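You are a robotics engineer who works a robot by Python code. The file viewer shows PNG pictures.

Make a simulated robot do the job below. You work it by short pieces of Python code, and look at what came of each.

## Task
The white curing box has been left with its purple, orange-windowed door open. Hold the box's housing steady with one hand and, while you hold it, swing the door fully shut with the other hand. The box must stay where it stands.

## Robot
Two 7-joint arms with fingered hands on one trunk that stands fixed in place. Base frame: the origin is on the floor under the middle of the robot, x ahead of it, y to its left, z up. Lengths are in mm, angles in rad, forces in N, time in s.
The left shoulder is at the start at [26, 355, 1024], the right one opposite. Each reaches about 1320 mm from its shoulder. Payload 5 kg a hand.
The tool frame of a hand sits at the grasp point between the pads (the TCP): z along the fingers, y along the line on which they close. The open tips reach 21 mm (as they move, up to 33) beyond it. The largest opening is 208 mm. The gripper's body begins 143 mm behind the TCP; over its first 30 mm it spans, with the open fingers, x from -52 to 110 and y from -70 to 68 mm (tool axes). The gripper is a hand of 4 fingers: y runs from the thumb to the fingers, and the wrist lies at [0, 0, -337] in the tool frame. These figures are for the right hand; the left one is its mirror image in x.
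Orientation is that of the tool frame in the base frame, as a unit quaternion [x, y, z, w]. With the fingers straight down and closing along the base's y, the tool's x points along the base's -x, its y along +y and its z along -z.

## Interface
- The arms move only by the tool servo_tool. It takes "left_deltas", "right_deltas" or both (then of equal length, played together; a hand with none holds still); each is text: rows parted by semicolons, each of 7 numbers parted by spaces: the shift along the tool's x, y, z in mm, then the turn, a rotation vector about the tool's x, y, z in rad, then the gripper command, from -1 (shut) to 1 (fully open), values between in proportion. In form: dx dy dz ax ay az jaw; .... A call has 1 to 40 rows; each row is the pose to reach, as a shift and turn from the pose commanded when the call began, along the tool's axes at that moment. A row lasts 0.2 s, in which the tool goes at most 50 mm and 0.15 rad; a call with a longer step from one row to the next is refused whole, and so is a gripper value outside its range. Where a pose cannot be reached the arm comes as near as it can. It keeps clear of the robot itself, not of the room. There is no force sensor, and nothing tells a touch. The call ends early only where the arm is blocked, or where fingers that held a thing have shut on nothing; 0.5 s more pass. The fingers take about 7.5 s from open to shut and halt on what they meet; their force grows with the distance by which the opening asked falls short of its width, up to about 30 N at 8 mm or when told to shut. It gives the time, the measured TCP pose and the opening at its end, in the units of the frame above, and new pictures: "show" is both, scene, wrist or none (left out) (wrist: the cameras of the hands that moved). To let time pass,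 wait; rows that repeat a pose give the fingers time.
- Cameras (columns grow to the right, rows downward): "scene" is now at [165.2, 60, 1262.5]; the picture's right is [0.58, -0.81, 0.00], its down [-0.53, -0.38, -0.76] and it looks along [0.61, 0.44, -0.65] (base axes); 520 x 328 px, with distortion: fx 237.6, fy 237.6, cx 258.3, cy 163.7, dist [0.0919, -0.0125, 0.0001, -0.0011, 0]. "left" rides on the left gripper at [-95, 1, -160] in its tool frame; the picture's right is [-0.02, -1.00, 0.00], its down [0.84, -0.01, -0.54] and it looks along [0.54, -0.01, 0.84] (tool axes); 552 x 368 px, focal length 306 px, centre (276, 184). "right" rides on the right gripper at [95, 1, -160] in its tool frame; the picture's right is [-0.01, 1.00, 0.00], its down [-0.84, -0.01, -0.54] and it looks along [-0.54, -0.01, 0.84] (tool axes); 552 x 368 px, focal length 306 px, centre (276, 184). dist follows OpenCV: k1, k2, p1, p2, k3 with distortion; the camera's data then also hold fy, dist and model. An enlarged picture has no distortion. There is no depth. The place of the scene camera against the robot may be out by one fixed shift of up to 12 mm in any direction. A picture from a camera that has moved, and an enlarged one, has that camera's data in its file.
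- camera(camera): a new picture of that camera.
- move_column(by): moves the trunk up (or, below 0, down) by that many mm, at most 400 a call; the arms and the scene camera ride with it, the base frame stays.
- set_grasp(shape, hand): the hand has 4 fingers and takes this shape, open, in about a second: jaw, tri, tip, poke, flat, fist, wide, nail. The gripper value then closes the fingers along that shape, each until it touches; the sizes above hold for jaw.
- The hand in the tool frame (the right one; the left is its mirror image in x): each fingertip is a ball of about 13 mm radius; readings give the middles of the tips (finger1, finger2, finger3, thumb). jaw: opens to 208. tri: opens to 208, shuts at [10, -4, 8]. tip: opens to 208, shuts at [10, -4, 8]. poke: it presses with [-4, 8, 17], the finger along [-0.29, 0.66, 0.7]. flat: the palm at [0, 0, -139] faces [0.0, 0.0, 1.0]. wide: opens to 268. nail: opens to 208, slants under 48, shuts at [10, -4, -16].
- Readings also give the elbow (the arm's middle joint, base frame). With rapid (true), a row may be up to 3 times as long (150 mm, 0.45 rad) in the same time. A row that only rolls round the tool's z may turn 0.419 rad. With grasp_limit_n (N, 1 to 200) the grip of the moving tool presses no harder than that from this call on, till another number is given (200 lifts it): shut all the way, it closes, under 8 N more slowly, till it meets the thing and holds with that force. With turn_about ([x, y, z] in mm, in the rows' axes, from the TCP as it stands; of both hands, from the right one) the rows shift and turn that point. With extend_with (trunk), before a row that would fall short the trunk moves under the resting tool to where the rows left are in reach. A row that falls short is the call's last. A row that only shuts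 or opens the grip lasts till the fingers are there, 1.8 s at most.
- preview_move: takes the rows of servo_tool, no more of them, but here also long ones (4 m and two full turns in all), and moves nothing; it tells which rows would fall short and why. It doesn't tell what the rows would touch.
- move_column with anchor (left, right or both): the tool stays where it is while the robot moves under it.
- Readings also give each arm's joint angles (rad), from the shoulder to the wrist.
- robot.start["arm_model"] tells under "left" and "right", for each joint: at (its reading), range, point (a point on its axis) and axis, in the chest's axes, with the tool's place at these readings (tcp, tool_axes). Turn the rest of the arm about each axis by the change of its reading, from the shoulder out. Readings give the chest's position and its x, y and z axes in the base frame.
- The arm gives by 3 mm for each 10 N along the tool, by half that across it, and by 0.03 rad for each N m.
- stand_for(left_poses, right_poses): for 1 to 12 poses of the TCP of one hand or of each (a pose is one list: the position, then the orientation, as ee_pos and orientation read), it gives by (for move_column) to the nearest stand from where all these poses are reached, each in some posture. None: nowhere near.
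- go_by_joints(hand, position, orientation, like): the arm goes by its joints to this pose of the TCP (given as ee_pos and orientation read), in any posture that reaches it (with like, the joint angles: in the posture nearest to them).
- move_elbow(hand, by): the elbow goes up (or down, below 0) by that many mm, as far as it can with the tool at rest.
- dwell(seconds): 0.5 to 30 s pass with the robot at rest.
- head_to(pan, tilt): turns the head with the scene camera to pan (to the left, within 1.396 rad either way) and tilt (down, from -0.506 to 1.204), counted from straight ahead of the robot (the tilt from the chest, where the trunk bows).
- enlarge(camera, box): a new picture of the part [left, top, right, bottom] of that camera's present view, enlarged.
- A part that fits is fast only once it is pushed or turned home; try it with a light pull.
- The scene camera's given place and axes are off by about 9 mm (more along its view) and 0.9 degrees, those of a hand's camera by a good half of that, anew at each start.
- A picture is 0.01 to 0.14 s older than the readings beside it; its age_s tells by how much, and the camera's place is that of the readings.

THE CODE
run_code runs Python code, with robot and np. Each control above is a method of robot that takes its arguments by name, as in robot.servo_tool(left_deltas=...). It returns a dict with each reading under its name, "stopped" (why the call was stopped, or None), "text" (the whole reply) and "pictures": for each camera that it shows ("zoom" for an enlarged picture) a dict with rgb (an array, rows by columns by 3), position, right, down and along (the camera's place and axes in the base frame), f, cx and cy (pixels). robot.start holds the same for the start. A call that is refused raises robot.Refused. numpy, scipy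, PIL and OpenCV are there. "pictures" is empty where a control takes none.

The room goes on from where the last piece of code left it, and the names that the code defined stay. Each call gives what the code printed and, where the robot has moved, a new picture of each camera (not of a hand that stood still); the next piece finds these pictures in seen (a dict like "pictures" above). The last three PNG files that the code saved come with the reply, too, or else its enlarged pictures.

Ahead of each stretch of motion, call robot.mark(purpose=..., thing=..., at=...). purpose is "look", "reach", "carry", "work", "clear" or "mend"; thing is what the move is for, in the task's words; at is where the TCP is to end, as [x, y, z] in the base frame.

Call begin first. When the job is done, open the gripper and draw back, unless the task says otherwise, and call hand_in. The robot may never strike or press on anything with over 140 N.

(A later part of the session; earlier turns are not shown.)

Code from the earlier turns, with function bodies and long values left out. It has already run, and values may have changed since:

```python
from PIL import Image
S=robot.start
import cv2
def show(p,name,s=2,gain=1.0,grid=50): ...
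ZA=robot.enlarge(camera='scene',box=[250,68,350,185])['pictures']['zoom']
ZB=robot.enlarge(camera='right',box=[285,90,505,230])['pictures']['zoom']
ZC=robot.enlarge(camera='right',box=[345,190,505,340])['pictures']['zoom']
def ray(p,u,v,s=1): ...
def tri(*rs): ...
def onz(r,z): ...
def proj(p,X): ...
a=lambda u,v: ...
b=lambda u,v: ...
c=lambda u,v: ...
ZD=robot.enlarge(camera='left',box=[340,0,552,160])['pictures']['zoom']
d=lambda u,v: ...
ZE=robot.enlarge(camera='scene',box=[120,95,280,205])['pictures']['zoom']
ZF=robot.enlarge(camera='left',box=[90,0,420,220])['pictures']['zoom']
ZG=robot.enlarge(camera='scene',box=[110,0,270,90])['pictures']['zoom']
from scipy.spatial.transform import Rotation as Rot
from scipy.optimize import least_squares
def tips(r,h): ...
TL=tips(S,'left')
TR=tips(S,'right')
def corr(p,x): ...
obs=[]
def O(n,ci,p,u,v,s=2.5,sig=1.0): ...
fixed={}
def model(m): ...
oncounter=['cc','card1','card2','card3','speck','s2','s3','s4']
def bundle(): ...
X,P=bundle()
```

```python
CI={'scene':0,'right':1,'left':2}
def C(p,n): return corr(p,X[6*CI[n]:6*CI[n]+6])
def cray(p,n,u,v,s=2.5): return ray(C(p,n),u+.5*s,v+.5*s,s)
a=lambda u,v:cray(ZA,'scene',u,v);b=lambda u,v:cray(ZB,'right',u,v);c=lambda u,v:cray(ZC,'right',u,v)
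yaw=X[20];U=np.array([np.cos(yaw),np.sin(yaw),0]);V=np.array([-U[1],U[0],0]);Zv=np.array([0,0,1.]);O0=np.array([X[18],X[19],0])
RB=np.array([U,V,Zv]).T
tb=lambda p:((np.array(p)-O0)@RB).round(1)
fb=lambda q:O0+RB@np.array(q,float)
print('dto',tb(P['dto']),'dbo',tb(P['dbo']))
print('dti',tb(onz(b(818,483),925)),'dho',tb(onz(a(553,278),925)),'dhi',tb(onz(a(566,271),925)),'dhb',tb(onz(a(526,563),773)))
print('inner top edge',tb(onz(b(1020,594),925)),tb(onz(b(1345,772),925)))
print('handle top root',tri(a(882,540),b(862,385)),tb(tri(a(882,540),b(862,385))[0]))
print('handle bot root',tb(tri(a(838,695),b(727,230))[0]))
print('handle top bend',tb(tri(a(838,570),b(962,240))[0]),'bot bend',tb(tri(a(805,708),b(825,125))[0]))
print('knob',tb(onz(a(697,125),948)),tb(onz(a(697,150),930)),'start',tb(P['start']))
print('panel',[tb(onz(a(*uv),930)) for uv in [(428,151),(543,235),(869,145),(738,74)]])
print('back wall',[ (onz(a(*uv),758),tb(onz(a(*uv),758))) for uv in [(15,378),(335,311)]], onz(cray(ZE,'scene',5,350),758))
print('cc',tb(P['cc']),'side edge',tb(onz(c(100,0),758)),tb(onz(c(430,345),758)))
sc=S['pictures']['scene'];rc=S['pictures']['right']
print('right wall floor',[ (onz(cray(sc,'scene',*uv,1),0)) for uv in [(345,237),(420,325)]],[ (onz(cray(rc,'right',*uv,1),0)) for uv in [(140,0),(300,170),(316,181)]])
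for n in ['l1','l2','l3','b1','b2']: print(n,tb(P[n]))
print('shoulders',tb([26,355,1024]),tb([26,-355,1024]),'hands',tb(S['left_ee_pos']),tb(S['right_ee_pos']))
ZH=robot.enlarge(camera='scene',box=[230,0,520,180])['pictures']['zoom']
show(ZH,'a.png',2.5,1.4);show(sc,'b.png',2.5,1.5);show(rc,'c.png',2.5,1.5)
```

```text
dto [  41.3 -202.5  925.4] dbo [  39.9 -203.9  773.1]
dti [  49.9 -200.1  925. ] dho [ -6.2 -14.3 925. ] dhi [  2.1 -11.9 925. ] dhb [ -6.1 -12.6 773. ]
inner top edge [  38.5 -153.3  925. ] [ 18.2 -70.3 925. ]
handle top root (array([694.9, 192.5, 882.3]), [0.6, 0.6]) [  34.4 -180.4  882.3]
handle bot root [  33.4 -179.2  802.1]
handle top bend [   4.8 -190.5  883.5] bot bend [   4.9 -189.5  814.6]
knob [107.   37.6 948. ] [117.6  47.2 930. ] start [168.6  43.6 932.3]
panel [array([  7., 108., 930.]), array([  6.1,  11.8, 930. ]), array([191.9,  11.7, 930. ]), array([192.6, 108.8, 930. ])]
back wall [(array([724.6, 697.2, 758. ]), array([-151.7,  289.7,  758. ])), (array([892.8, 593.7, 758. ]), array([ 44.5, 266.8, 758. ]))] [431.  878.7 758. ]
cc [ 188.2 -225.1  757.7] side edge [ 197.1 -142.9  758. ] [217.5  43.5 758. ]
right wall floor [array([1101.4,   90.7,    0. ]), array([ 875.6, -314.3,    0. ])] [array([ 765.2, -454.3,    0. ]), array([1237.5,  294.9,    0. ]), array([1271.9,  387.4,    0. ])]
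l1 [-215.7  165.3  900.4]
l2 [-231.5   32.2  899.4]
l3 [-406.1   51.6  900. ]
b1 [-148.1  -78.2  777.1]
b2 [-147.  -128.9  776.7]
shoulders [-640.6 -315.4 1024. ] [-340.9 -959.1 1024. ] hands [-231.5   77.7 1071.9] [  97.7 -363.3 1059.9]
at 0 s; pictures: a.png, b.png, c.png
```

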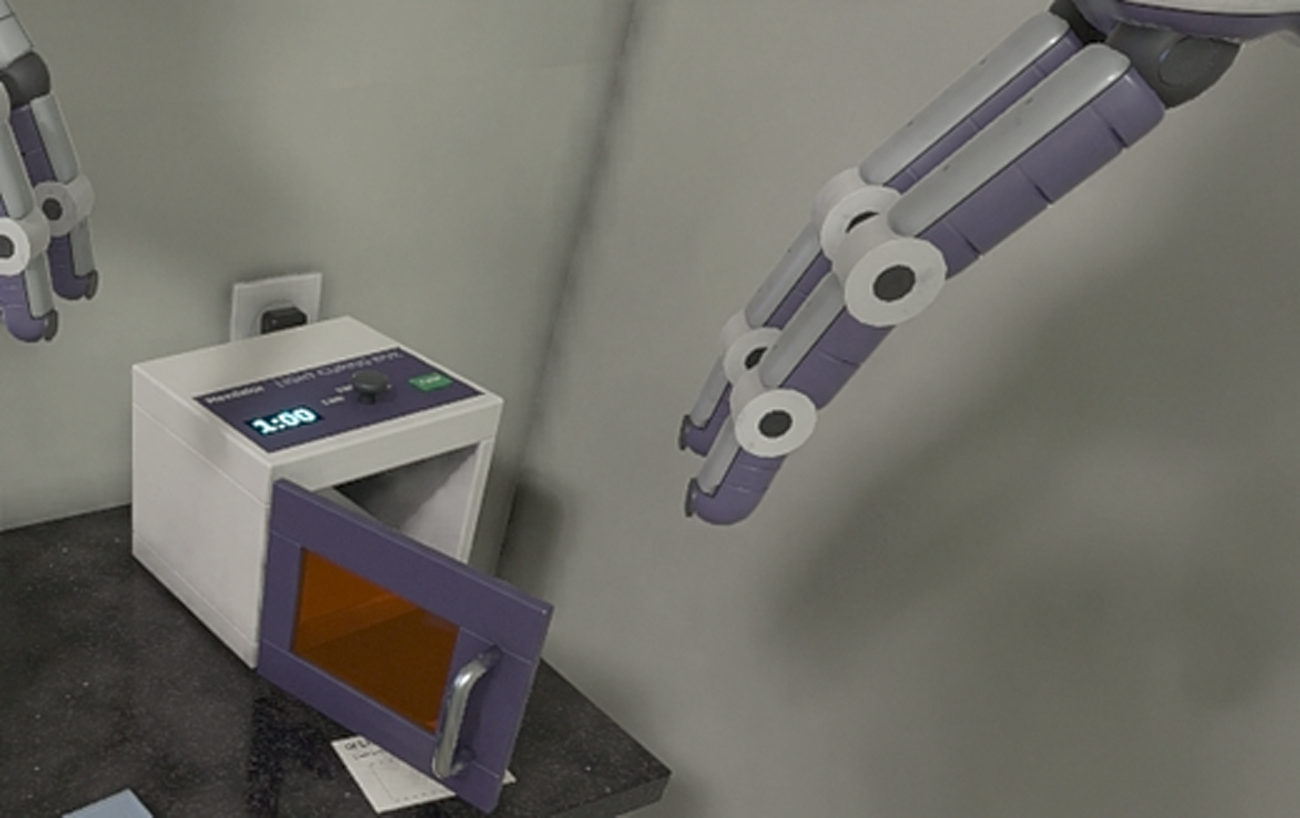

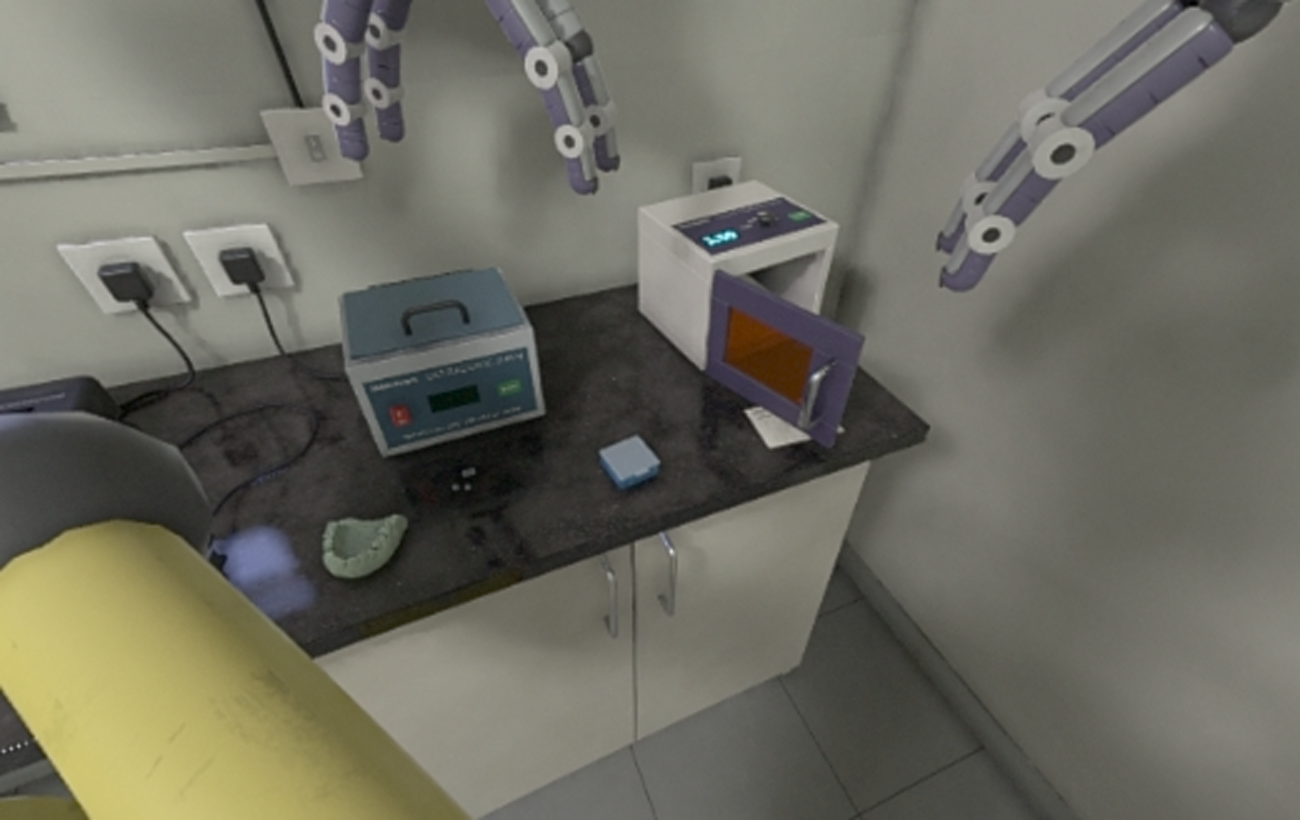

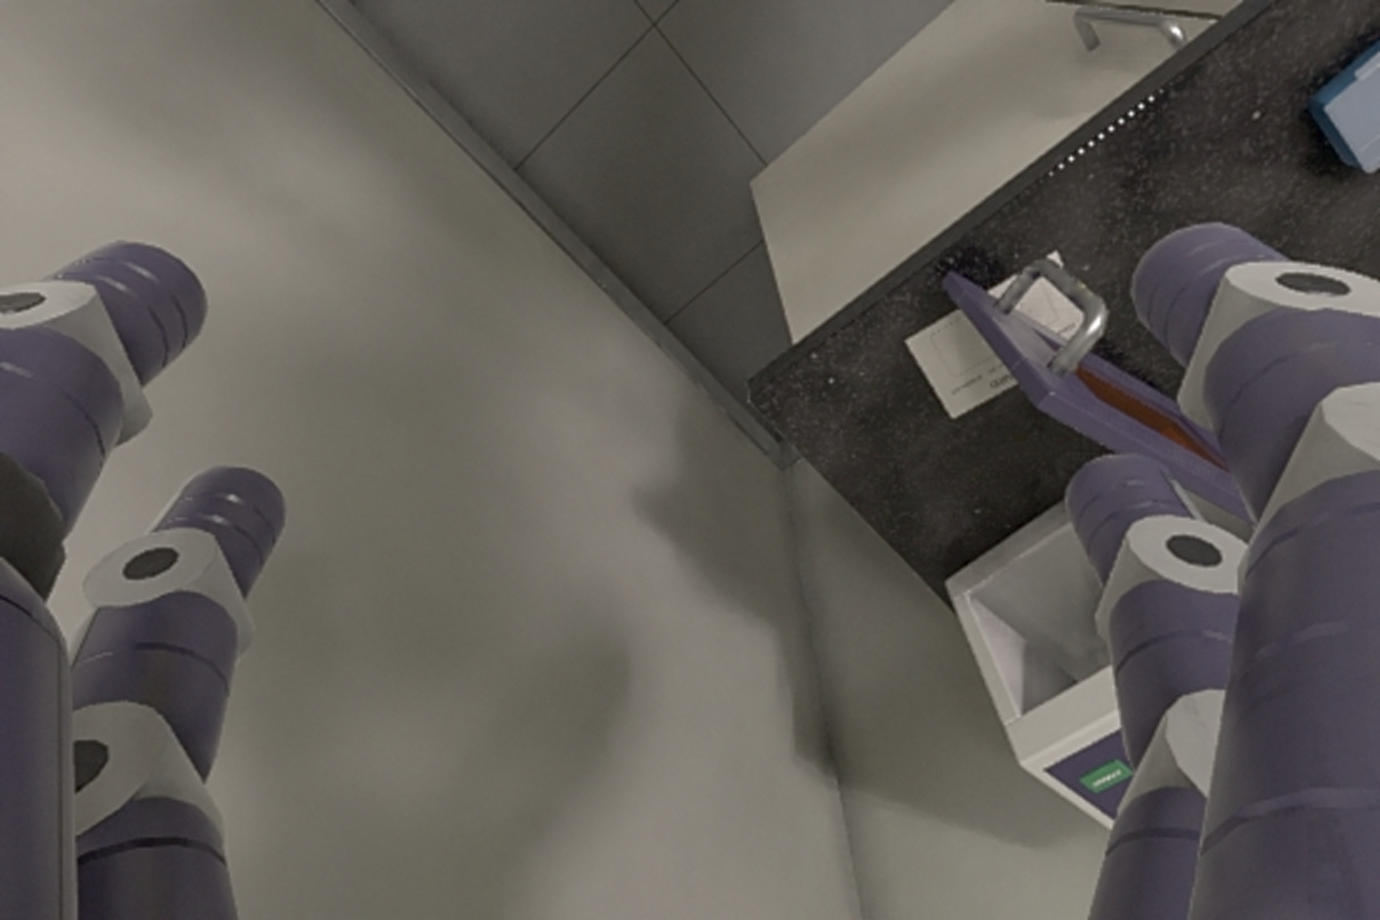

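```python
from scipy.spatial.transform import Slerp
from scipy.interpolate import CubicSpline
def pose(r,h): return np.array(r[h+'_ee_pos'],float),Rot.from_quat(r[h+'_orientation'])
pL,RL=pose(S,'left');pR,RR=pose(S,'right')
for uv in [(189,168),(200,373),(859,223),(947,454)]:
    o,dd=cray(ZG,'scene',*uv);o=RL.inv().apply(o-pL);dd=RL.inv().apply(dd)
    print('finger joint',(o+dd*(43-o[0])/dd[0]).round())
def rows(p0,R0,poses,jaws):
    if np.isscalar(jaws): jaws=[jaws]*len(poses)
    return '; '.join(' '.join('%.4f'%x for x in np.r_[R0.inv().apply(p-p0),(R0.inv()*R).as_rotvec(),j]) for (p,R),j in zip(poses,jaws))
def ori(az,tilt):
    # az: direction of the tool's -x in the box frame; tilt: fingers lean from straight down toward az
    az,tilt=np.radians([az,tilt]);f=U*np.cos(az)+V*np.sin(az)
    z=f*np.sin(tilt)-Zv*np.cos(tilt);x=-f*np.cos(tilt)-Zv*np.sin(tilt)
    return Rot.from_matrix(np.array([x,np.cross(z,x),z]).T)
def ease(n): t=np.arange(1,n+1)/n;return t*t*(3-2*t)
def bez(pts,t):
    pts=[np.array(p,float) for p in pts]
    while len(pts)>1: pts=[p*(1-t)+q*t for p,q in zip(pts,pts[1:])]
    return pts[0]
def path(pts,R0,R1,n):
    sl=Slerp([0,1],Rot.concatenate([R0,R1]));return [(bez(pts,t),sl(t)) for t in ease(n)]
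RLg=ori(90,0)
LP=path([pL,fb([80,90,1072]),fb([100,90,975])],RL,RLg,16)
LP2=path([fb([100,90,975]),fb([100,90,900])],RLg,RLg,5)
RP=path([pR,fb([-50,-200,1010])],RR,ori(43,35),16)
RP2=path([fb([-50,-200,1010]),fb([-40,-170,895])],ori(43,35),ori(43,35),5)
print(robot.preview_move(left_deltas=rows(pL,RL,LP+LP2,1))['text'])
print(robot.preview_move(left_deltas=rows(pL,RL,LP+LP2+LP2[-1:]*8,1),right_deltas=rows(pR,RR,RP+RP2+path([RP2[-1][0],fb([80,-160,895]),fb([135,-50,895])],ori(43,35),ori(85,35),8),-1)))
```

```text
finger joint [ 43.  96. -80.]
finger joint [ 43. 113. -29.]
finger joint [ 43. -94. -80.]
finger joint [  43. -112.  -29.]
left hand would fall short: row 12, 13, 14, 15, 16, 17, 18, 19, 20, 21 (row 12: joint 2, 7 at its end (1 is at the shoulder); short by 17.0 mm and 0.07 rad; another posture of the arm reaches the last pose; with extend_with the robot looks for a place from which the rows are in reach)
left fingertips at the last pose, as now bent (base frame): [[774.0, 486.0, 892.0], [750.0, 433.0, 892.0], [962.0, 335.0, 892.0], [986.0, 387.0, 892.0]]
{'stopped': None, 'text': 'left hand would fall short: row 12, 13, 14, 15, 16, 17, 18, 19, 20, 21, 22, 23, 24, 25, 26, 27, 28, 29 (row 12: joint 2, 7 at its end (1 is at the shoulder); short by 17.0 mm and 0.07 rad; another posture of the arm reaches the last pose; with extend_with the robot looks for a place from which the rows are in reach)\nleft fingertips at the last pose, as now bent (base frame): [[774.0, 486.0, 892.0], [750.0, 433.0, 892.0], [962.0, 335.0, 892.0], [986.0, 387.0, 892.0]]\nright fingertips at the last pose, as now bent (base frame): [[732.0, 311.0, 873.0], [755.0, 352.0, 906.0], [956.0, 236.0, 906.0], [933.0, 194.0, 873.0]]', 'left hand would fall short': 'row 12, 13, 14, 15, 16, 17, 18,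 19, 20, 21, 22, 23, 24, 25, 26, 27, 28, 29 (row 12: joint 2, 7 at its end (1 is at the shoulder); short by 17.0 mm and 0.07 rad; another posture of the arm reaches the last pose; with extend_with the robot looks for a place from which the rows are in reach)', 'left fingertips at the last pose, as now bent (base frame)': [[774.0, 486.0, 892.0], [750.0, 433.0, 892.0], [962.0, 335.0, 892.0], [986.0, 387.0, 892.0]], 'right fingertips at the last pose, as now bent (base frame)': [[732.0, 311.0, 873.0], [755.0, 352.0, 906.0], [956.0, 236.0, 906.0], [933.0, 194.0, 873.0]], 'pictures': {}}
at 0 s; pictures: scene
```

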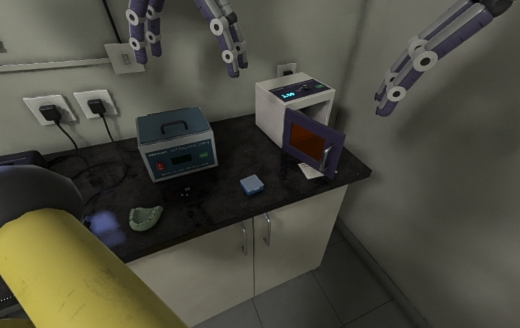

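```python
AM=S['arm_model'];CP=np.array(S['chest position']);CA=np.array(S['chest axes']).T
def fk(h,q,cp=CP):
    m=AM[h];R=np.eye(3);t=np.zeros(3);pts=[]
    for i in range(7):
        p=np.array(m['point'][i]);ax=np.array(m['axis'][i]);pts.append(R@p+t)
        Ri=Rot.from_rotvec(ax/np.linalg.norm(ax)*(q[i]-m['at'][i])).as_matrix()
        t=t+R@(p-Ri@p);R=R@Ri
    return cp+CA@(R@np.array(m['tcp'])+t),Rot.from_matrix(CA@R@np.array(m['tool_axes']).T),cp+np.array(pts)@CA.T
print(fk('left',AM['left']['at'])[0],fk('left',AM['left']['at'])[2].round())
def ik(h,p,R,q0,w=3):
    lo,hi=np.array(AM[h]['range']).T
    def f(q):
        pp,RR_,_=fk(h,q);return np.r_[pp-p,300*(R.inv()*RR_).as_rotvec(),w*(q-q0)]
    s=least_squares(f,np.clip(q0,lo+.031,hi-.031),bounds=(lo+.03,hi-.03));return s.x,np.linalg.norm(s.fun[:6])
def follow(h,poses,q):
    out=[]
    for p,R in poses: q,e=ik(h,p,R,np.array(q));out.append((q,e))
    return out
nb=np.array([.524,.852,0]);nr=np.array([.852,-.524,0])
for az,tilt in [(90,0),(90,15),(90,25),(-90,0),(-90,-10),(-90,-20)]:
    Rg=ori(az,tilt)
    LP=path([pL,fb([80,90,1072]),fb([100,90,975])],RL,Rg,16)+path([fb([100,90,975]),fb([100,90,900])],Rg,Rg,5)
    o=follow('left',LP,S['left_joint angles']);q=o[-1][0];pts=fk('left',q)[2]
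    print(az,tilt,q.round(2),round(max(e for _,e in o),1),'elbow',pts[3].round(),'wall gap',round(974-pts[3]@nb))
    print('   ',robot.preview_move(left_deltas=rows(pL,RL,LP,1))['text'].split('\n')[0])
```

```text
[ 561.89826  538.9     1072.69468] [[  26.  269. 1025.]
 [  26.  356. 1025.]
 [  43.  461. 1134.]
 [ 117.  696. 1394.]
 [ 267.  662. 1418.]
 [ 562.  539. 1410.]
 [ 562.  539. 1355.]]
90 0 [-1.02  2.54  1.    1.13  2.15 -1.49  2.97] 58.2 elbow [ 413.  620. 1227.] wall gap 229
    left hand would fall short: row 12, 13, 14, 15, 16, 17, 18, 19, 20, 21 (row 12: joint 2, 7 at its end (1 is at the shoulder); short by 17.0 mm and 0.07 rad; another posture of the arm reaches the last pose; with extend_with the robot looks for a place from which the rows are in reach)
90 15 [-1.04  2.54  1.1   1.19  1.91 -1.53  2.97] 92.8 elbow [ 417.  619. 1222.] wall gap 228
    left hand would fall short: row 11, 12, 13, 14, 15, 16, 17, 18, 19, 20, 21 (row 11: joint 2, 7 at its end (1 is at the shoulder); short by 19.0 mm and 0.07 rad; another posture of the arm reaches the last pose; with extend_with the robot looks for a place from which the rows are in reach)
90 25 [-1.12  2.54  1.27  1.23  1.66 -1.63  2.97] 117.2 elbow [ 431.  617. 1195.] wall gap 223
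    left hand would fall short: row 10, 11, 12, 13, 14, 15, 16, 17, 18, 19, 20, 21 (row 10: joint 2, 7 at its end (1 is at the shoulder); short by 13.0 mm and 0.052 rad; another posture of the arm reaches the last pose; with extend_with the robot looks for a place from which the rows are in reach)
-90 0 [-1.12  2.54  1.24  1.17  1.92 -1.61  0.08] 17.5 elbow [ 431.  617. 1194.] wall gap 223
    left hand would fall short: row 12, 13, 14, 15, 16, 17, 18 (row 12: joint 1, 2 at its end (1 is at the shoulder); short by 17.0 mm and 0.175 rad; another posture of the arm reaches the last pose; with extend_with the robot looks for a place from which the rows are in reach)
-90 -10 [-1.12  2.54  1.27  1.29  1.74 -1.63  0.19] 21.6 elbow [ 431.  617. 1195.] wall gap 223
    left hand would fall short: row 10, 11, 12, 13, 14, 15, 16, 17, 18 (row 10: joint 1, 2, 6 at its end (1 is at the shoulder); short by 8.0 mm and 0.052 rad; another posture of the arm reaches the last pose; with extend_with the robot looks for a place from which the rows are in reach)
-90 -20 [-1.12  2.54  1.28  1.4   1.58 -1.65  0.29] 30.7 elbow [ 431.  617. 1195.] wall gap 223
    left hand would fall short: row 9, 10, 11, 12, 13, 14, 15, 16, 17, 18, 19, 20, 21 (row 9: joint 2, 6 at its end (1 is at the shoulder); short by 9.0 mm and 0.052 rad; another posture of the arm reaches the last pose; with extend_with the robot looks for a place from which the rows are in reach)
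at 0 s; pictures: scene
```

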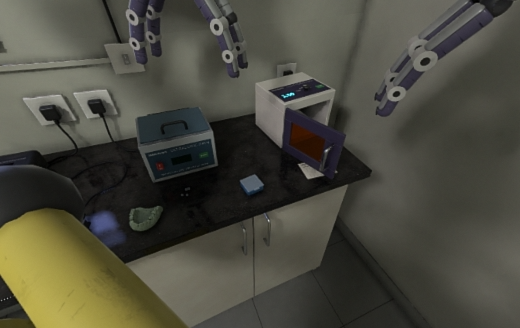

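```python
from scipy.optimize import minimize
def best(h,p,R,q0,cp=CP):
    lo,hi=np.array(AM[h]['range']).T
    def eq(x):
        pp,R_,_=fk(h,x[:7],cp);return np.r_[(pp-p)/300,(R.inv()*R_).as_rotvec()]
    s=minimize(lambda x:-x[7],np.r_[q0,0],constraints=[dict(type='eq',fun=eq),dict(type='ineq',fun=lambda x:np.r_[x[:7]-lo-x[7],hi-x[:7]-x[7]])],method='SLSQP',options=dict(maxiter=60))
    return s.x[:7],s.x[7],np.linalg.norm(eq(s.x))
for az,q7 in((-90,.1),(90,2.9)):
  for tilt in (-20,-10,0,10,20):
    for z in (965,900):
      q,m,e=best('left',fb([100,100,z]),ori(az,tilt),[-1,2.5,1.1,1.2,2,-1.6,q7])
      print(az,tilt,z,q.round(2),round(m,3),round(e,3),fk('left',q)[2][3].round())
print('other branch')
for az,q7 in((-90,.1),(90,2.9),(90,-2.9)):
  for q5,q6,dq in ((2,-1.6,0),(-1.1,1.6,np.pi)):
      q,m,e=best('left',fb([100,100,900]),ori(az,0),[2.1,.6,-2,1.2,q5,q6,(q7+dq+np.pi)%(2*np.pi)-np.pi])
      print(az,q.round(2),round(m,3),round(e,3),fk('left',q)[2][3].round())
```

```text
-90 -20 965 [-1.18  2.6   1.48  1.25  1.49 -1.84  0.2 ] -0.031 0.0 [ 453.  588. 1183.]
-90 -20 900 [-1.17  2.58  1.32  1.31  1.55 -1.71  0.25] -0.013 0.0 [ 447.  597. 1183.]
-90 -10 965 [-1.17  2.59  1.47  1.14  1.64 -1.81  0.12] -0.022 0.0 [ 449.  592. 1186.]
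-90 -10 900 [-1.15  2.57  1.3   1.21  1.72 -1.67  0.15] -0.0 0.0 [ 442.  603. 1187.]
-90 0 965 [-1.17  2.59  1.45  1.01  1.8  -1.81  0.03] -0.023 0.0 [ 450.  592. 1185.]
-90 0 900 [-1.15  2.56  1.27  1.1   1.9  -1.65  0.05] 0.003 0.0 [ 442.  604. 1187.]
-90 10 965 [-1.19  2.6   1.44  0.87  1.95 -1.82 -0.06] -0.036 0.0 [ 455.  586. 1180.]
-90 10 900 [-1.16  2.57  1.23  0.96  2.08 -1.67 -0.07] -0.008 0.0 [ 446.  600. 1182.]
-90 20 965 [-1.22  2.63  1.43  0.7   2.09 -1.87 -0.16] -0.067 0.0 [ 466.  572. 1168.]
-90 20 900 [-1.19  2.6   1.18  0.8   2.27 -1.71 -0.19] -0.034 0.0 [ 456.  589. 1171.]
90 -20 965 [-1.22  2.63  1.43  0.7   2.09 -1.87  2.99] -0.067 0.0 [ 466.  572. 1168.]
90 -20 900 [-1.19  2.6   1.18  0.8   2.27 -1.71  2.96] -0.034 0.0 [ 456.  589. 1171.]
90 -10 965 [-1.12  2.62  1.26  0.87  2.08 -1.76  3.05] -0.049 0.0 [ 448.  581. 1204.]
90 -10 900 [-1.09  2.6   1.06  0.96  2.2  -1.61  3.04] -0.034 0.0 [ 441.  591. 1207.]
90 0 965 [-0.97  2.65  0.98  1.01  2.15 -1.61  3.09] -0.089 0.0 [ 426.  567. 1262.]
90 0 900 [-0.96  2.66  0.84  1.1   2.22 -1.47  3.09] -0.09 0.0 [ 426.  569. 1261.]
90 10 965 [-0.86  2.72  0.8   1.14  2.14 -1.5   3.16] -0.153 0.0 [ 410.  540. 1307.]
90 10 900 [-0.86  2.73  0.69  1.21  2.19 -1.36  3.17] -0.169 0.0 [ 414.  536. 1305.]
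90 20 965 [-0.77  2.8   0.66  1.25  2.1  -1.4   3.24] -0.236 0.0 [ 396.  504. 1344.]
90 20 900 [-0.79  2.83  0.56  1.31  2.14 -1.27  3.27] -0.267 0.0 [ 404.  492. 1340.]
other branch
-90 [ 2.1   0.54 -2.11  1.1   2.07 -1.55  0.  ] 0.456 0.0 [ 432.  589. 1229.]
-90 [ 1.76  0.59 -1.4   1.1  -1.57  1.86 -3.06] -0.059 0.0 [ 463.  609. 1102.]
90 [ 2.27  0.39 -2.56  1.1   2.45 -1.37  3.  ] 0.007 0.0 [ 418.  530. 1302.]
90 [ 2.1   0.54 -2.11  1.1  -1.07  1.55  0.  ] 0.456 0.0 [ 432.  588. 1229.]
90 [ 1.76  0.59 -1.4   1.1   1.57 -1.86 -3.06] -0.059 0.0 [ 463.  609. 1101.]
90 [ 2.1   0.54 -2.11  1.1  -1.07  1.55  0.  ] 0.456 0.0 [ 432.  588. 1229.]
at 0 s; pictures: none, as the robot has not moved
```

```python
def oriL(az,tilt,lean): return Rot.from_rotvec(-V*np.radians(lean))*ori(az,tilt)
print(oriL(90,0,10).as_matrix()[:,2]@RB)
for az,q7,tl in((-90,.1,(-5,0)),(90,2.9,(-15,-8,0))):
  for tilt in tl:
   for lean in (8,15,22):
    for z in (965,895):
      q,m,e=best('left',fb([100,100,z]),oriL(az,tilt,lean),[-1,2.5,1.1,1.2,2,-1.6,q7])
      print(az,tilt,lean,z,q.round(2),round(m,3),round(e,3),fk('left',q)[2][3].round())
```

```text
[ 1.73648178e-01  2.30368810e-17 -9.84807753e-01]
-90 -5 8 965 [-1.08  2.49  1.33  1.25  1.8  -1.61  0.14] 0.074 0.0 [ 412.  635. 1209.]
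-90 -5 8 895 [-1.06  2.48  1.17  1.32  1.85 -1.46  0.16] 0.089 0.0 [ 407.  643. 1208.]
-90 -5 15 965 [-1.    2.42  1.23  1.38  1.82 -1.44  0.18] 0.148 0.0 [ 379.  667. 1223.]
-90 -5 15 895 [-1.    2.41  1.1   1.45  1.84 -1.3   0.21] 0.156 0.0 [ 377.  672. 1220.]
-90 -5 22 965 [-0.94  2.35  1.15  1.5   1.82 -1.28  0.23] 0.216 0.0 [ 348.  694. 1231.]
-90 -5 22 895 [-0.93  2.35  1.02  1.56  1.81 -1.14  0.26] 0.219 0.0 [ 348.  697. 1227.]
-90 0 8 965 [-1.08  2.49  1.31  1.19  1.89 -1.6   0.08] 0.076 0.0 [ 411.  636. 1209.]
-90 0 8 895 [-1.06  2.47  1.15  1.27  1.95 -1.45  0.09] 0.091 0.0 [ 406.  644. 1208.]
-90 0 15 965 [-1.    2.41  1.21  1.33  1.92 -1.43  0.11] 0.152 0.0 [ 378.  669. 1223.]
-90 0 15 895 [-0.99  2.41  1.07  1.4   1.95 -1.28  0.12] 0.161 0.0 [ 375.  674. 1220.]
-90 0 22 965 [-0.93  2.34  1.12  1.45  1.93 -1.26  0.14] 0.221 0.0 [ 346.  697. 1231.]
-90 0 22 895 [-0.93  2.34  0.99  1.51  1.93 -1.12  0.15] 0.225 0.0 [ 345.  700. 1227.]
90 -15 8 965 [-1.    2.54  1.02  0.99  2.34 -1.54  2.98] 0.024 0.0 [ 410.  617. 1237.]
90 -15 8 895 [-1.01  2.52  0.92  1.08  2.38 -1.42  2.96] 0.042 0.0 [ 409.  627. 1226.]
90 -15 15 965 [-0.88  2.49  0.85  1.14  2.45 -1.34  2.93] 0.072 0.0 [ 374.  641. 1267.]
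90 -15 15 895 [-0.91  2.48  0.78  1.22  2.46 -1.23  2.91] 0.09 0.0 [ 377.  649. 1251.]
90 -15 22 965 [-0.79  2.44  0.74  1.27  2.52 -1.16  2.88] 0.121 0.0 [ 341.  664. 1283.]
90 -15 22 895 [-0.83  2.43  0.69  1.34  2.51 -1.05  2.86] 0.139 0.0 [ 348.  672. 1264.]
90 -8 8 965 [-0.89  2.58  0.86  1.09  2.34 -1.45  3.01] -0.012 0.0 [ 395.  604. 1276.]
90 -8 8 895 [-0.91  2.57  0.77  1.17  2.37 -1.32  3.01] -0.004 0.0 [ 398.  610. 1266.]
90 -8 15 965 [-0.78  2.54  0.71  1.23  2.44 -1.24  2.98] 0.023 0.0 [ 359.  623. 1305.]
90 -8 15 895 [-0.81  2.54  0.65  1.31  2.45 -1.12  2.97] 0.031 0.0 [ 366.  628. 1291.]
90 -8 22 965 [-0.69  2.51  0.6   1.36  2.5  -1.06  2.94] 0.059 0.0 [ 327.  641. 1323.]
90 -8 22 895 [-0.73  2.5   0.56  1.43  2.49 -0.94  2.93] 0.068 0.0 [ 338.  646. 1307.]
90 0 8 965 [-0.8   2.63  0.72  1.19  2.32 -1.34  3.07] -0.068 0.0 [ 381.  582. 1315.]
90 0 8 895 [-0.82  2.64  0.64  1.27  2.35 -1.21  3.07] -0.072 0.0 [ 387.  582. 1306.]
90 0 15 965 [-0.69  2.62  0.58  1.33  2.41 -1.14  3.05] -0.05 0.0 [ 345.  594. 1344.]
90 0 15 895 [-0.72  2.62  0.52  1.4   2.41 -1.01  3.06] -0.055 0.0 [ 356.  593. 1333.]
90 0 22 965 [-0.6   2.6   0.48  1.45  2.46 -0.94  3.03] -0.03 0.0 [ 314.  605. 1365.]
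90 0 22 895 [-0.65  2.6   0.42  1.51  2.45 -0.82  3.04] -0.035 0.0 [ 329.  605. 1352.]
at 0 s; pictures: none, as the robot has not moved
```

```python
def trap(n,k=3):
    w=np.minimum(np.minimum(np.arange(1,n+1),np.arange(n,0,-1))/(k+.5),1);return np.cumsum(w)/w.sum()
def path(pts,R0,R1,n,k=3):
    sl=Slerp([0,1],Rot.concatenate([R0,R1]));return [(bez(pts,t),sl(min(t,1))) for t in trap(n,k)]
RLg=oriL(-90,0,10)
Lh=fb([92,72,985]);Lg=fb([102,72,893])
LP=path([pL,fb([20,30,1065]),Lh],RL,RLg,20);LP2=path([Lh,Lg],RLg,RLg,6,2)
H=np.array([-1.,-8.])   # hinge guess (u,v)
def push(th,az,tilt=42,r=128,off=18,z=905):
    t=np.radians(th);e=np.array([np.cos(t),-np.sin(t)]);n=np.array([-np.sin(t),-np.cos(t)])
    R=ori(az,tilt);nn=U*n[0]+V*n[1]
    lead=13*abs(R.apply([0,1,0])@nn)
    q=H+e*r+n*(off+lead)
    return fb([q[0],q[1],z])-R.apply([-29,0,8]),R
azf=lambda th:85-(85-38)*th/76
Rh,RRh=push(76,38,off=60,z=1000);Rp,_=push(76,38,off=45)
RP=path([pR,(pR+Rh)/2+RB@[-30,-30,20],Rh],RR,RRh,20);RP2=path([Rh,Rp],RRh,RRh,6,2)
SW=[push(th,azf(th)) for th in np.linspace(76,0,12)]
print(robot.preview_move(left_deltas=rows(pL,RL,LP+LP2+LP2[-1:]*12,1),right_deltas=rows(pR,RR,RP+RP2+SW,-1))['text'])
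for (q,e),(p,R) in list(zip(follow('right',RP+RP2+SW,S['right_joint angles']),RP+RP2+SW))[1::4]:
    pts=fk('right',q)[2];print(q.round(2),round(e,1),tb(p),'elbow',pts[3].round(),round(890-pts[3]@nr),'wrist',tb(pts[5]))
def cloud(p,R,h,op,zt=8):
    s=1 if h=='right' else -1
    L=[[x,y*sg,z] for x in(-29,29) for sg in(-1,1) for y,z in[(op,zt),(max(op*.93,35),-35),(max(op*.8,55),-80),(50,-150)]]+[[95*s,0,-160],[0,0,-220],[0,0,-300]]
    return np.array([tb(x) for x in p+R.apply(L)])
for i,((p,R),(p2,R2)) in enumerate(zip(LP+LP2,RP+RP2)):
    A=cloud(p,R,'left',148,-12);B=cloud(p2,R2,'right',max(13,117-104*(i*.2)/7.5))
    print(i,'hands',np.linalg.norm(A[:,None]-B[None],axis=2).min().round(),'wall',round(min(974-fb(x)@nb for x in A)),'lowL',A[A[:,2].argmin()],'lowR',B[B[:,2].argmin()])
o,dd=cray(sc,'scene',315,148);print('switch',tb(o+dd*(964-o@nb)/(dd@nb)))
```

```text
every row is in reach
left fingertips at the last pose, as now bent (base frame): [[956.0, 318.0, 905.0], [980.0, 370.0, 905.0], [771.0, 467.0, 865.0], [747.0, 415.0, 865.0]]
right fingertips at the last pose, as now bent (base frame): [[722.0, 314.0, 867.0], [744.0, 351.0, 906.0], [945.0, 235.0, 906.0], [924.0, 197.0, 868.0]]
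[ 1.96  0.15 -1.31  1.33  1.83 -1.93 -0.61] 0.0 [  87.4 -356.3 1058.2] elbow [ 499. -397. 1213.] 256 wrist [  77.8 -363.7 1395.2]
[ 1.97  0.14 -1.31  1.5   1.74 -1.81 -0.46] 0.0 [  44.7 -321.4 1047.9] elbow [ 497. -392. 1218.] 261 wrist [  -6.6 -363.6 1378.6]
[ 1.98  0.1  -1.34  1.62  1.62 -1.72 -0.3 ] 0.0 [   6.6 -278.9 1033.2] elbow [ 496. -370. 1225.] 274 wrist [ -87.1 -355.3 1348. ]
[ 2.    0.03 -1.39  1.69  1.46 -1.64 -0.15] 0.0 [ -25.2 -230.2 1014.3] elbow [ 494. -332. 1229.] 295 wrist [-159.4 -337.6 1304.4]
[ 2.   -0.07 -1.46  1.72  1.29 -1.59 -0.  ] 0.0 [ -49.9 -177.1  992. ] elbow [ 489. -283. 1229.] 325 wrist [-220.2 -310.8 1250.6]
[ 1.98 -0.09 -1.51  1.73  1.22 -1.56  0.05] 0.0 [ -50.6 -163.6  960.6] elbow [ 493. -271. 1215.] 328 wrist [-228.4 -302.5 1211.2]
[ 1.91 -0.09 -1.59  1.76  1.14 -1.52  0.1 ] 0.0 [ -40.  -160.9  891.5] elbow [ 505. -271. 1181.] 318 wrist [-217.9 -299.8 1142.1]
[ 1.86  0.06 -1.6   1.74  1.12 -1.3  -0.23] 0.0 [  37.2 -146.4  891.5] elbow [ 519. -348. 1159.] 266 wrist [-105.4 -321.3 1142.1]
[ 1.79  0.13 -1.57  1.59  1.24 -1.06 -0.72] 0.0 [  93.3 -109.4  891.5] elbow [ 526. -385. 1125.] 240 wrist [   8.5 -318.4 1142.1]
[ 1.7   0.08 -1.48  1.31  1.49 -0.97 -1.33] 0.0 [124.7 -53.9 891.5] elbow [ 534. -357. 1083.] 248 wrist [ 105.  -278.7 1142.1]
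0 hands 274.0 wall 99 lowL [-148.1  -54.7 1083.3] lowR [  -6.8 -295.3 1050.7]
1 hands 259.0 wall 94 lowL [-142.2  -63.  1082. ] lowR [ -11.4 -292.2 1048.7]
2 hands 232.0 wall 87 lowL [-134.7  -73.6 1079.7] lowR [ -18.9 -286.4 1045.6]
3 hands 202.0 wall 81 lowL [-127.9  -83.1 1076.3] lowR [ -27.7 -278.8 1041.8]
4 hands 176.0 wall 77 lowL [-122.8  -89.4 1072.4] lowR [ -36.1 -270.8 1037.8]
5 hands 154.0 wall 75 lowL [-119.   -92.4 1067.8] lowR [ -44.  -262.4 1033.6]
6 hands 135.0 wall 75 lowL [-116.2  -92.1 1062.6] lowR [ -51.5 -253.7 1029.1]
7 hands 119.0 wall 76 lowL [-114.1  -88.6 1056.9] lowR [ -58.6 -244.5 1024.5]
8 hands 107.0 wall 73 lowL [-112.3  -82.  1050.8] lowR [ -65.3 -234.9 1019.6]
9 hands 99.0 wall 72 lowL [-110.4  -72.3 1044.1] lowR [ -71.6 -224.9 1014.5]
10 hands 93.0 wall 74 lowL [-108.2  -59.9 1037. ] lowR [ -77.4 -214.5 1009.2]
11 hands 91.0 wall 77 lowL [-105.4  -44.9 1029.6] lowR [ -82.9 -203.7 1003.7]
12 hands 91.0 wall 83 lowL [-101.7  -27.5 1021.7] lowR [ -88.  -192.5  998. ]
13 hands 95.0 wall 90 lowL [ -96.9   -8.1 1013.5] lowR [ -92.6 -180.9  992. ]
14 hands 101.0 wall 99 lowL [ -90.9   13.1 1005. ] lowR [ -96.9 -169.   985.9]
15 hands 109.0 wall 109 lowL [-83.4  35.6 996.3] lowR [-100.7 -156.6  979.5]
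16 hands 120.0 wall 121 lowL [-74.5  59.2 987.2] lowR [-104.2 -143.8  973. ]
17 hands 130.0 wall 132 lowL [-65.7  80.  979.3] lowR [-106.5 -132.9  967.2]
18 hands 137.0 wall 139 lowL [-59.3  94.  973.8] lowR [-107.4 -126.2  963.2]
19 hands 142.0 wall 143 lowL [-55.8  43.  971.1] lowR [ -27.8 -225.2  961.2]
20 hands 144.0 wall 143 lowL [-54.9  43.  962.8] lowR [ -28.1 -222.7  952.6]
21 hands 145.0 wall 143 lowL [-53.1  43.  946. ] lowR [ -27.2 -219.8  935.3]
22 hands 146.0 wall 142 lowL [-50.8  43.  925.1] lowR [ -25.6 -216.8  913.7]
23 hands 147.0 wall 142 lowL [-48.6  43.  904.2] lowR [ -24.  -213.8  892.1]
24 hands 148.0 wall 142 lowL [-46.7  43.  887.5] lowR [ -23.1 -211.   874.8]
25 hands 150.0 wall 142 lowL [-45.8  43.  879.1] lowR [ -23.4 -208.5  866.2]
switch [-359.9  304.1 1020.3]
at 0 s; pictures: scene
```

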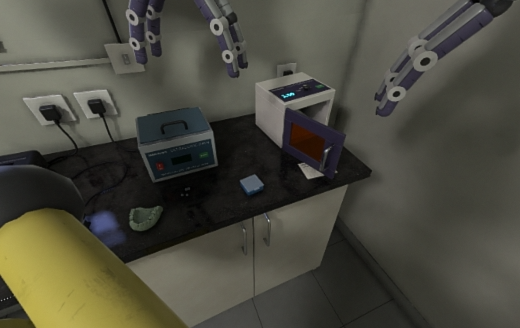

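```python
Rh=fb([-45,-215,1000])
RP=path([pR,(pR+Rh)/2+RB@[-15,-25,15],Rh],RR,RRh,20)
LP=path([pL,fb([20,50,1065]),Lh],RL,RLg,20)
pv=robot.preview_move(left_deltas=rows(pL,RL,LP,1),right_deltas=rows(pR,RR,RP,-1))['text'];print(pv)
if pv.startswith('every row'):
    robot.mark(purpose='reach',thing="curing box's housing",at=Lg.round().tolist())
    r=robot.set_grasp(shape='wide',hand='left');print(r['left_fingertips'],r['left_opening'])
    r=robot.servo_tool(left_deltas=rows(pL,RL,LP,1),right_deltas=rows(pR,RR,RP,-1));print(r['text'])
    cL=LP[-1];cR=RP[-1]
    print(tb(r['left_ee_pos']),tb(r['right_ee_pos']))
```

```text
every row is in reach
left fingertips at the last pose, as now bent (base frame): [[947.0, 322.0, 997.0], [971.0, 374.0, 997.0], [762.0, 471.0, 957.0], [738.0, 419.0, 957.0]]
right fingertips at the last pose, as now bent (base frame): [[567.0, 304.0, 976.0], [609.0, 314.0, 1014.0], [662.0, 88.0, 1014.0], [619.0, 77.0, 976.0]]
[[-28.4, 147.4, -11.0], [28.8, 146.6, -10.9], [28.8, -146.6, -11.3], [-29.0, -148.5, -13.8]] 263.6
t: 5.4
left_ee_pos: [851.9, 397.5, 984.7]
left_orientation: [0.84, 0.536, 0.045, 0.076]
left_opening: 268.0
left_shape: wide
left_fingertips: [[-29.3, 147.6, -11.7], [29.6, 148.5, -10.6], [29.1, -147.7, -11.0], [-29.0, -145.5, -14.3]]
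left_joint angles: [-0.895, 2.506, 1.056, 1.283, 2.073, -1.457, 0.093]
left_elbow: [378.6, 633.6, 1268.9]
right_ee_pos: [608.0, 195.2, 1002.1]
right_orientation: [-0.104, 0.928, 0.04, 0.356]
right_opening: 85.6
right_shape: jaw
right_fingertips: [[29.6, 54.4, 8.2], [-28.6, 54.6, 8.0], [-28.6, -51.8, 7.2], [28.4, -57.7, 8.7]]
right_joint angles: [2.114, 0.003, -1.531, 1.827, 1.347, -1.513, 0.073]
right_elbow: [470.4, -318.3, 1276.7]
left joints allow a turn about the tool's z of: [3.142, -2.967]
right joints allow a turn about the tool's z of: [3.142, -2.967]
trunk travel left (down, up): [-402.0, 219.0]
chest position: [5.9, 0.3, 1025.7]
chest axes: [[0.9997, 0.0002, -0.0253], [-0.0002, 1.0, -0.0001], [0.0253, 0.0001, 0.9997]]
head pan, tilt: [0.621, 0.714]
[ 90.2  71.7 984.7] [ -45.5 -214.7 1002.1]
at 6 s; pictures: scene, right, left
```

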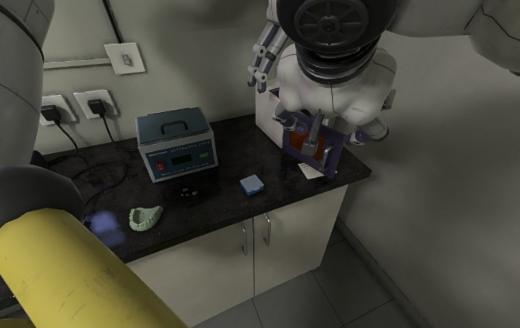

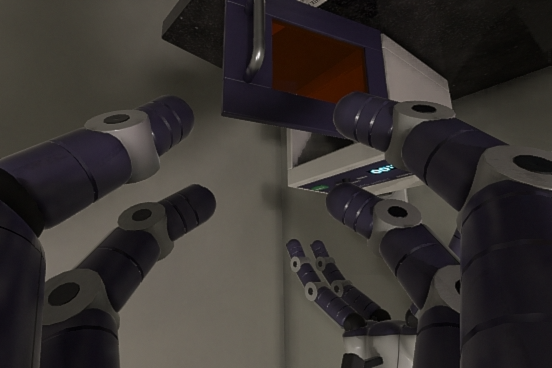

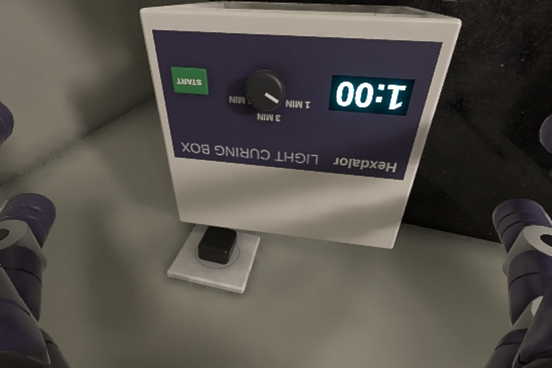

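```python
L1=seen['left'];R1=seen['right']
def overlay(p,n,pts,name,s=2.5):
    im=np.clip(255*(p['rgb']/255.)**(1/1.4),0,255).astype(np.uint8)
    im=cv2.resize(im,None,fx=s,fy=s,interpolation=cv2.INTER_CUBIC)
    for q in pts:
        uv=proj(C(p,n),q)*s
        if abs(uv).max()<5000: cv2.circle(im,tuple(int(round(x)) for x in uv),4,(255,0,0),1)
    Image.fromarray(im).save(name)
K=['TFL','TFR','TBL','TBR','BFL','BFR','BBL','dto','dbo','pFR','start','cc']
overlay(L1,'left',[P[k] for k in K],'a.png');overlay(R1,'right',[P[k] for k in K],'b.png')
```

```text
at 6 s; pictures: a.png, b.png
```

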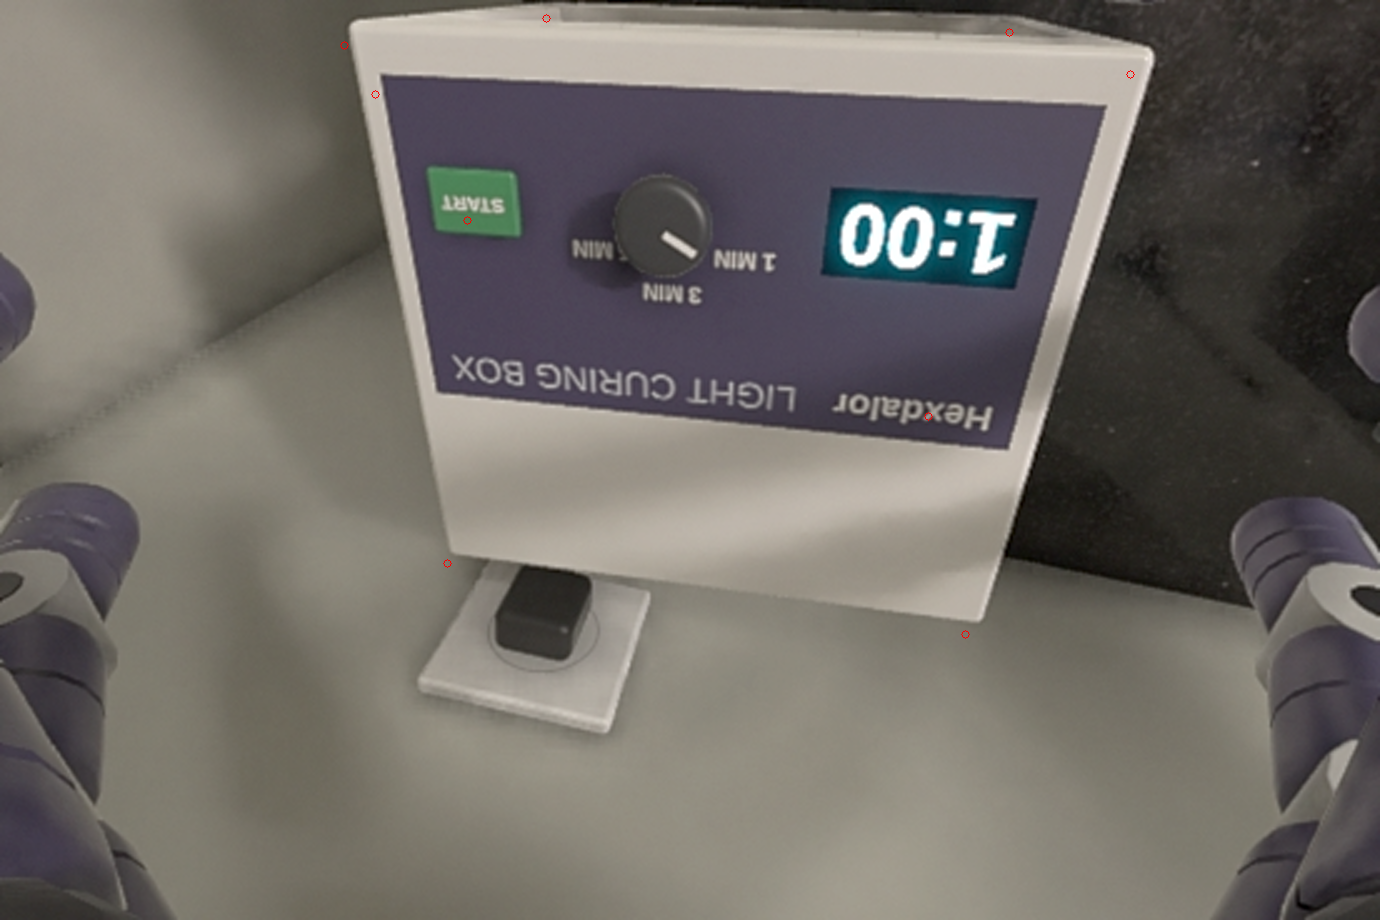

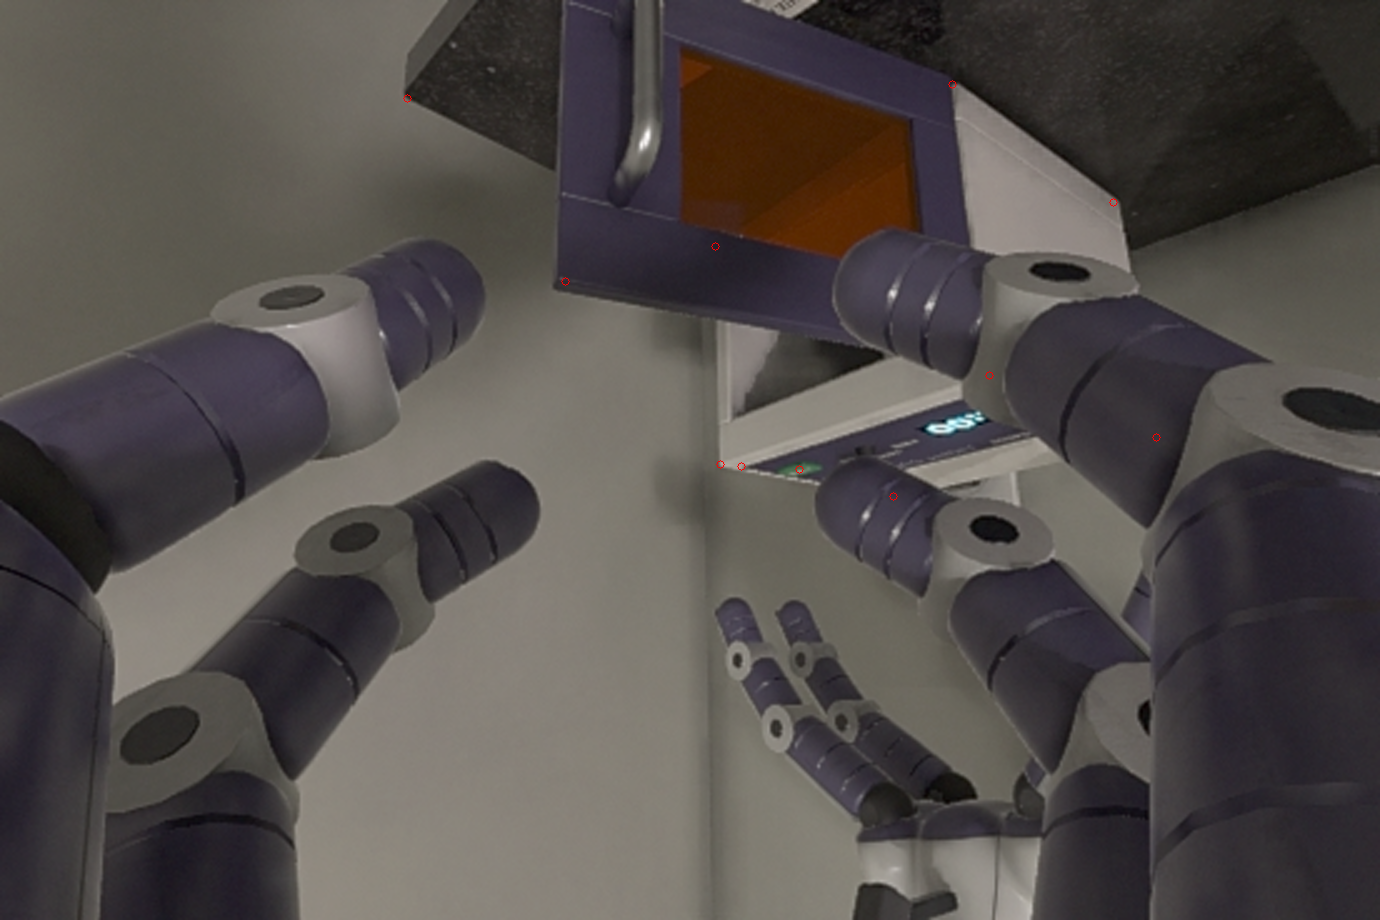

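```python
for n,uv in dict(TFR=(348,22),TFL=(1156,48),TBL=(984,623),TBR=(451,553),pFR=(381,74),start=(474,202),pFL=(1107,106),pBL=(1008,449),pBR=(437,392)).items(): O(n,2,L1,*uv)
for n,uv in dict(pFL=(543,235),pBL=(428,151),pBR=(738,74)).items(): O(n,0,ZA,*uv)
for n,uv in dict(cc=(406,94),dto=(556,285),TFR=(720,464),BBL=(1118,201),start=(800,469)).items(): O(n,1,R1,*uv)
T2=tips(r,'left');print([(proj(C(R1,'right'),t)*2.5).round() for t in T2])
fixed['t20']=T2[0];fixed['t21']=T2[1]
O('t20',1,R1,735,614,sig=1.5);O('t21',1,R1,794,615,sig=1.5)
X,P=bundle()
yaw=X[20];U=np.array([np.cos(yaw),np.sin(yaw),0]);V=np.array([-U[1],U[0],0]);O0=np.array([X[18],X[19],0]);RB=np.array([U,V,Zv]).T
for n in ['dto','dbo','start','pFL','pFR']: print(n,tb(P[n]))
zt=P['dto'][2];zb=P['dbo'][2]
print('dti',tb(onz(b(818,483),zt)),'dho',tb(onz(a(553,278),zt)),'dhi',tb(onz(a(566,271),zt)),'dhb',tb(onz(a(526,563),zb)),tb(tri(a(526,563),cray(R1,'right',950,76))[0]))
print('inner top edge',tb(onz(b(1020,594),zt)),tb(onz(b(1345,772),zt)))
print('handle top bend',tb(tri(a(838,570),b(962,240))[0]),'window corner',tb(tri(a(830,497),cray(R1,'right',681,220))[0]))
print(tb(r['left_ee_pos']),[tb(t) for t in T2])
```

```text
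[array([740., 611.]), array([798., 611.]), array([1225.,  463.]), array([1172.,  453.])]
cost 15.952117072932362 max 1.634734586480207
[[-0.3 -1.8 -7.4 -9.9  2.5  0.4]
 [ 2.6  0.4  6.5 -6.3  0.2  0.1]
 [-1.   3.9  3.6 -2.1  1.3 -0.4]]
[ 7.34960e+02  3.68841e+02 -4.31000e-01  1.99132e+02  1.79480e+02
  9.29805e+02  7.67111e+02  7.58194e+02] [0.755 0.879 0.003 0.82  0.941 1.044 1.524 1.272]
dto [  42.2 -201.3  927.1]
dbo [  41.4 -201.3  773.6]
start [168.9  43.7 932.8]
pFL [  7.3  12.4 931.1]
pFR [191.8  11.7 930.8]
dti [  50.7 -199.2  927.1] dho [ -6.2 -14.8 927.1] dhi [  2.1 -12.5 927.1] dhb [ -4.4 -10.7 773.6] [ -6.9 -14.3 776.3]
inner top edge [  39.6 -153.1  927.1] [ 19.8 -71.3 927.1]
handle top bend [   6.2 -188.3  884.3] window corner [  19.5 -163.3  899. ]
[ 94.3  74.9 984.7] [array([ 237.4,   45.2, 1022.3]), array([ 238.7,  104.1, 1021.1]), array([-52.9, 104.5, 969.4]), array([-51.6,  46.5, 973.4])]
at 6 s; pictures: none, as the robot has not moved
```

```python
H=np.array([-4.,-6.5])
RLg2=oriL(-90,0,10);Lg=fb([103,68,888])
Rp,RRp=push(75.5,38,off=48,r=132,z=910)
LP=path([cL[0],fb([103,69,950]),Lg],cL[1],RLg2,7,2);RP=path([cR[0],Rp+[0,0,60]-20*V-8*U,Rp],cR[1],RRp,7,2)
lj=[1,1,.95,.9,.85,.8,.8]+[-1]*5
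LP+=LP[-1:]*5;RP+=RP[-1:]*5
ld=rows(*cL,LP,lj);rd=rows(*cR,RP,-1)
pv=robot.preview_move(left_deltas=ld,right_deltas=rd)['text'];print(pv)
if pv.startswith('every row'):
    robot.mark(purpose='reach',thing="curing box's housing",at=Lg.round().tolist())
    r=robot.servo_tool(left_deltas=ld,right_deltas=rd,grasp_limit_n=20);print(r['text'])
    cL=LP[-1];cR=RP[-1]
    print(tb(r['left_ee_pos']),tb(r['right_ee_pos']),tb(Rp));print(tb(tips(r,'left')));print(tb(tips(r,'right')))
```

```text
every row is in reach
left fingertips at the last pose, as now bent (base frame): [[975.0, 301.0, 924.0], [999.0, 354.0, 924.0], [735.0, 476.0, 873.0], [711.0, 423.0, 877.0]]
right fingertips at the last pose, as now bent (base frame): [[607.0, 253.0, 873.0], [649.0, 263.0, 912.0], [658.0, 224.0, 912.0], [617.0, 208.0, 873.0]]
t: 12.2
left_ee_pos: [856.5, 387.3, 890.6]
left_orientation: [0.84, 0.534, 0.054, 0.079]
left_opening: 198.8
left_shape: wide
left_fingertips: [[-29.4, 112.7, 9.3], [29.2, 112.7, 8.8], [28.9, -117.8, 4.1], [-29.8, -119.0, 5.2]]
left_joint angles: [-0.97, 2.471, 1.031, 1.396, 1.997, -1.316, 0.159]
left_elbow: [390.1, 646.2, 1234.3]
right_ee_pos: [625.4, 240.4, 899.1]
right_orientation: [-0.107, 0.926, 0.043, 0.358]
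right_opening: 0.1
right_shape: jaw
right_fingertips: [[28.1, 10.4, 7.7], [-28.7, 12.0, 8.2], [-29.3, -10.7, 7.8], [29.6, -13.3, 7.7]]
right_joint angles: [2.009, -0.093, -1.646, 1.784, 1.21, -1.445, 0.145]
right_elbow: [487.5, -270.4, 1223.9]
left joints allow a turn about the tool's z of: [3.142, -2.793]
right joints allow a turn about the tool's z of: [3.316, -3.142]
trunk travel left (down, up): [-402.0, 219.0]
chest position: [5.8, 0.2, 1025.0]
chest axes: [[0.9997, 0.0, -0.0254], [0.0, 1.0, 0.0], [0.0254, 0.0, 0.9997]]
head pan, tilt: [0.621, 0.714]
[102.7  67.6 890.6] [ -45.9 -162.5  899.1] [ -43.6 -164.2  896.5]
[[214.9  37.4 902.7]
 [215.2  96.  903.6]
 [-12.   97.4 864.3]
 [-13.3  38.7 862.6]]
[[ -64.6 -163.8  874.5]
 [ -32.1 -136.6  912.4]
 [ -18.  -154.4  913. ]
 [ -50.9 -183.2  873.4]]
at 12 s; pictures: scene, right, left
```

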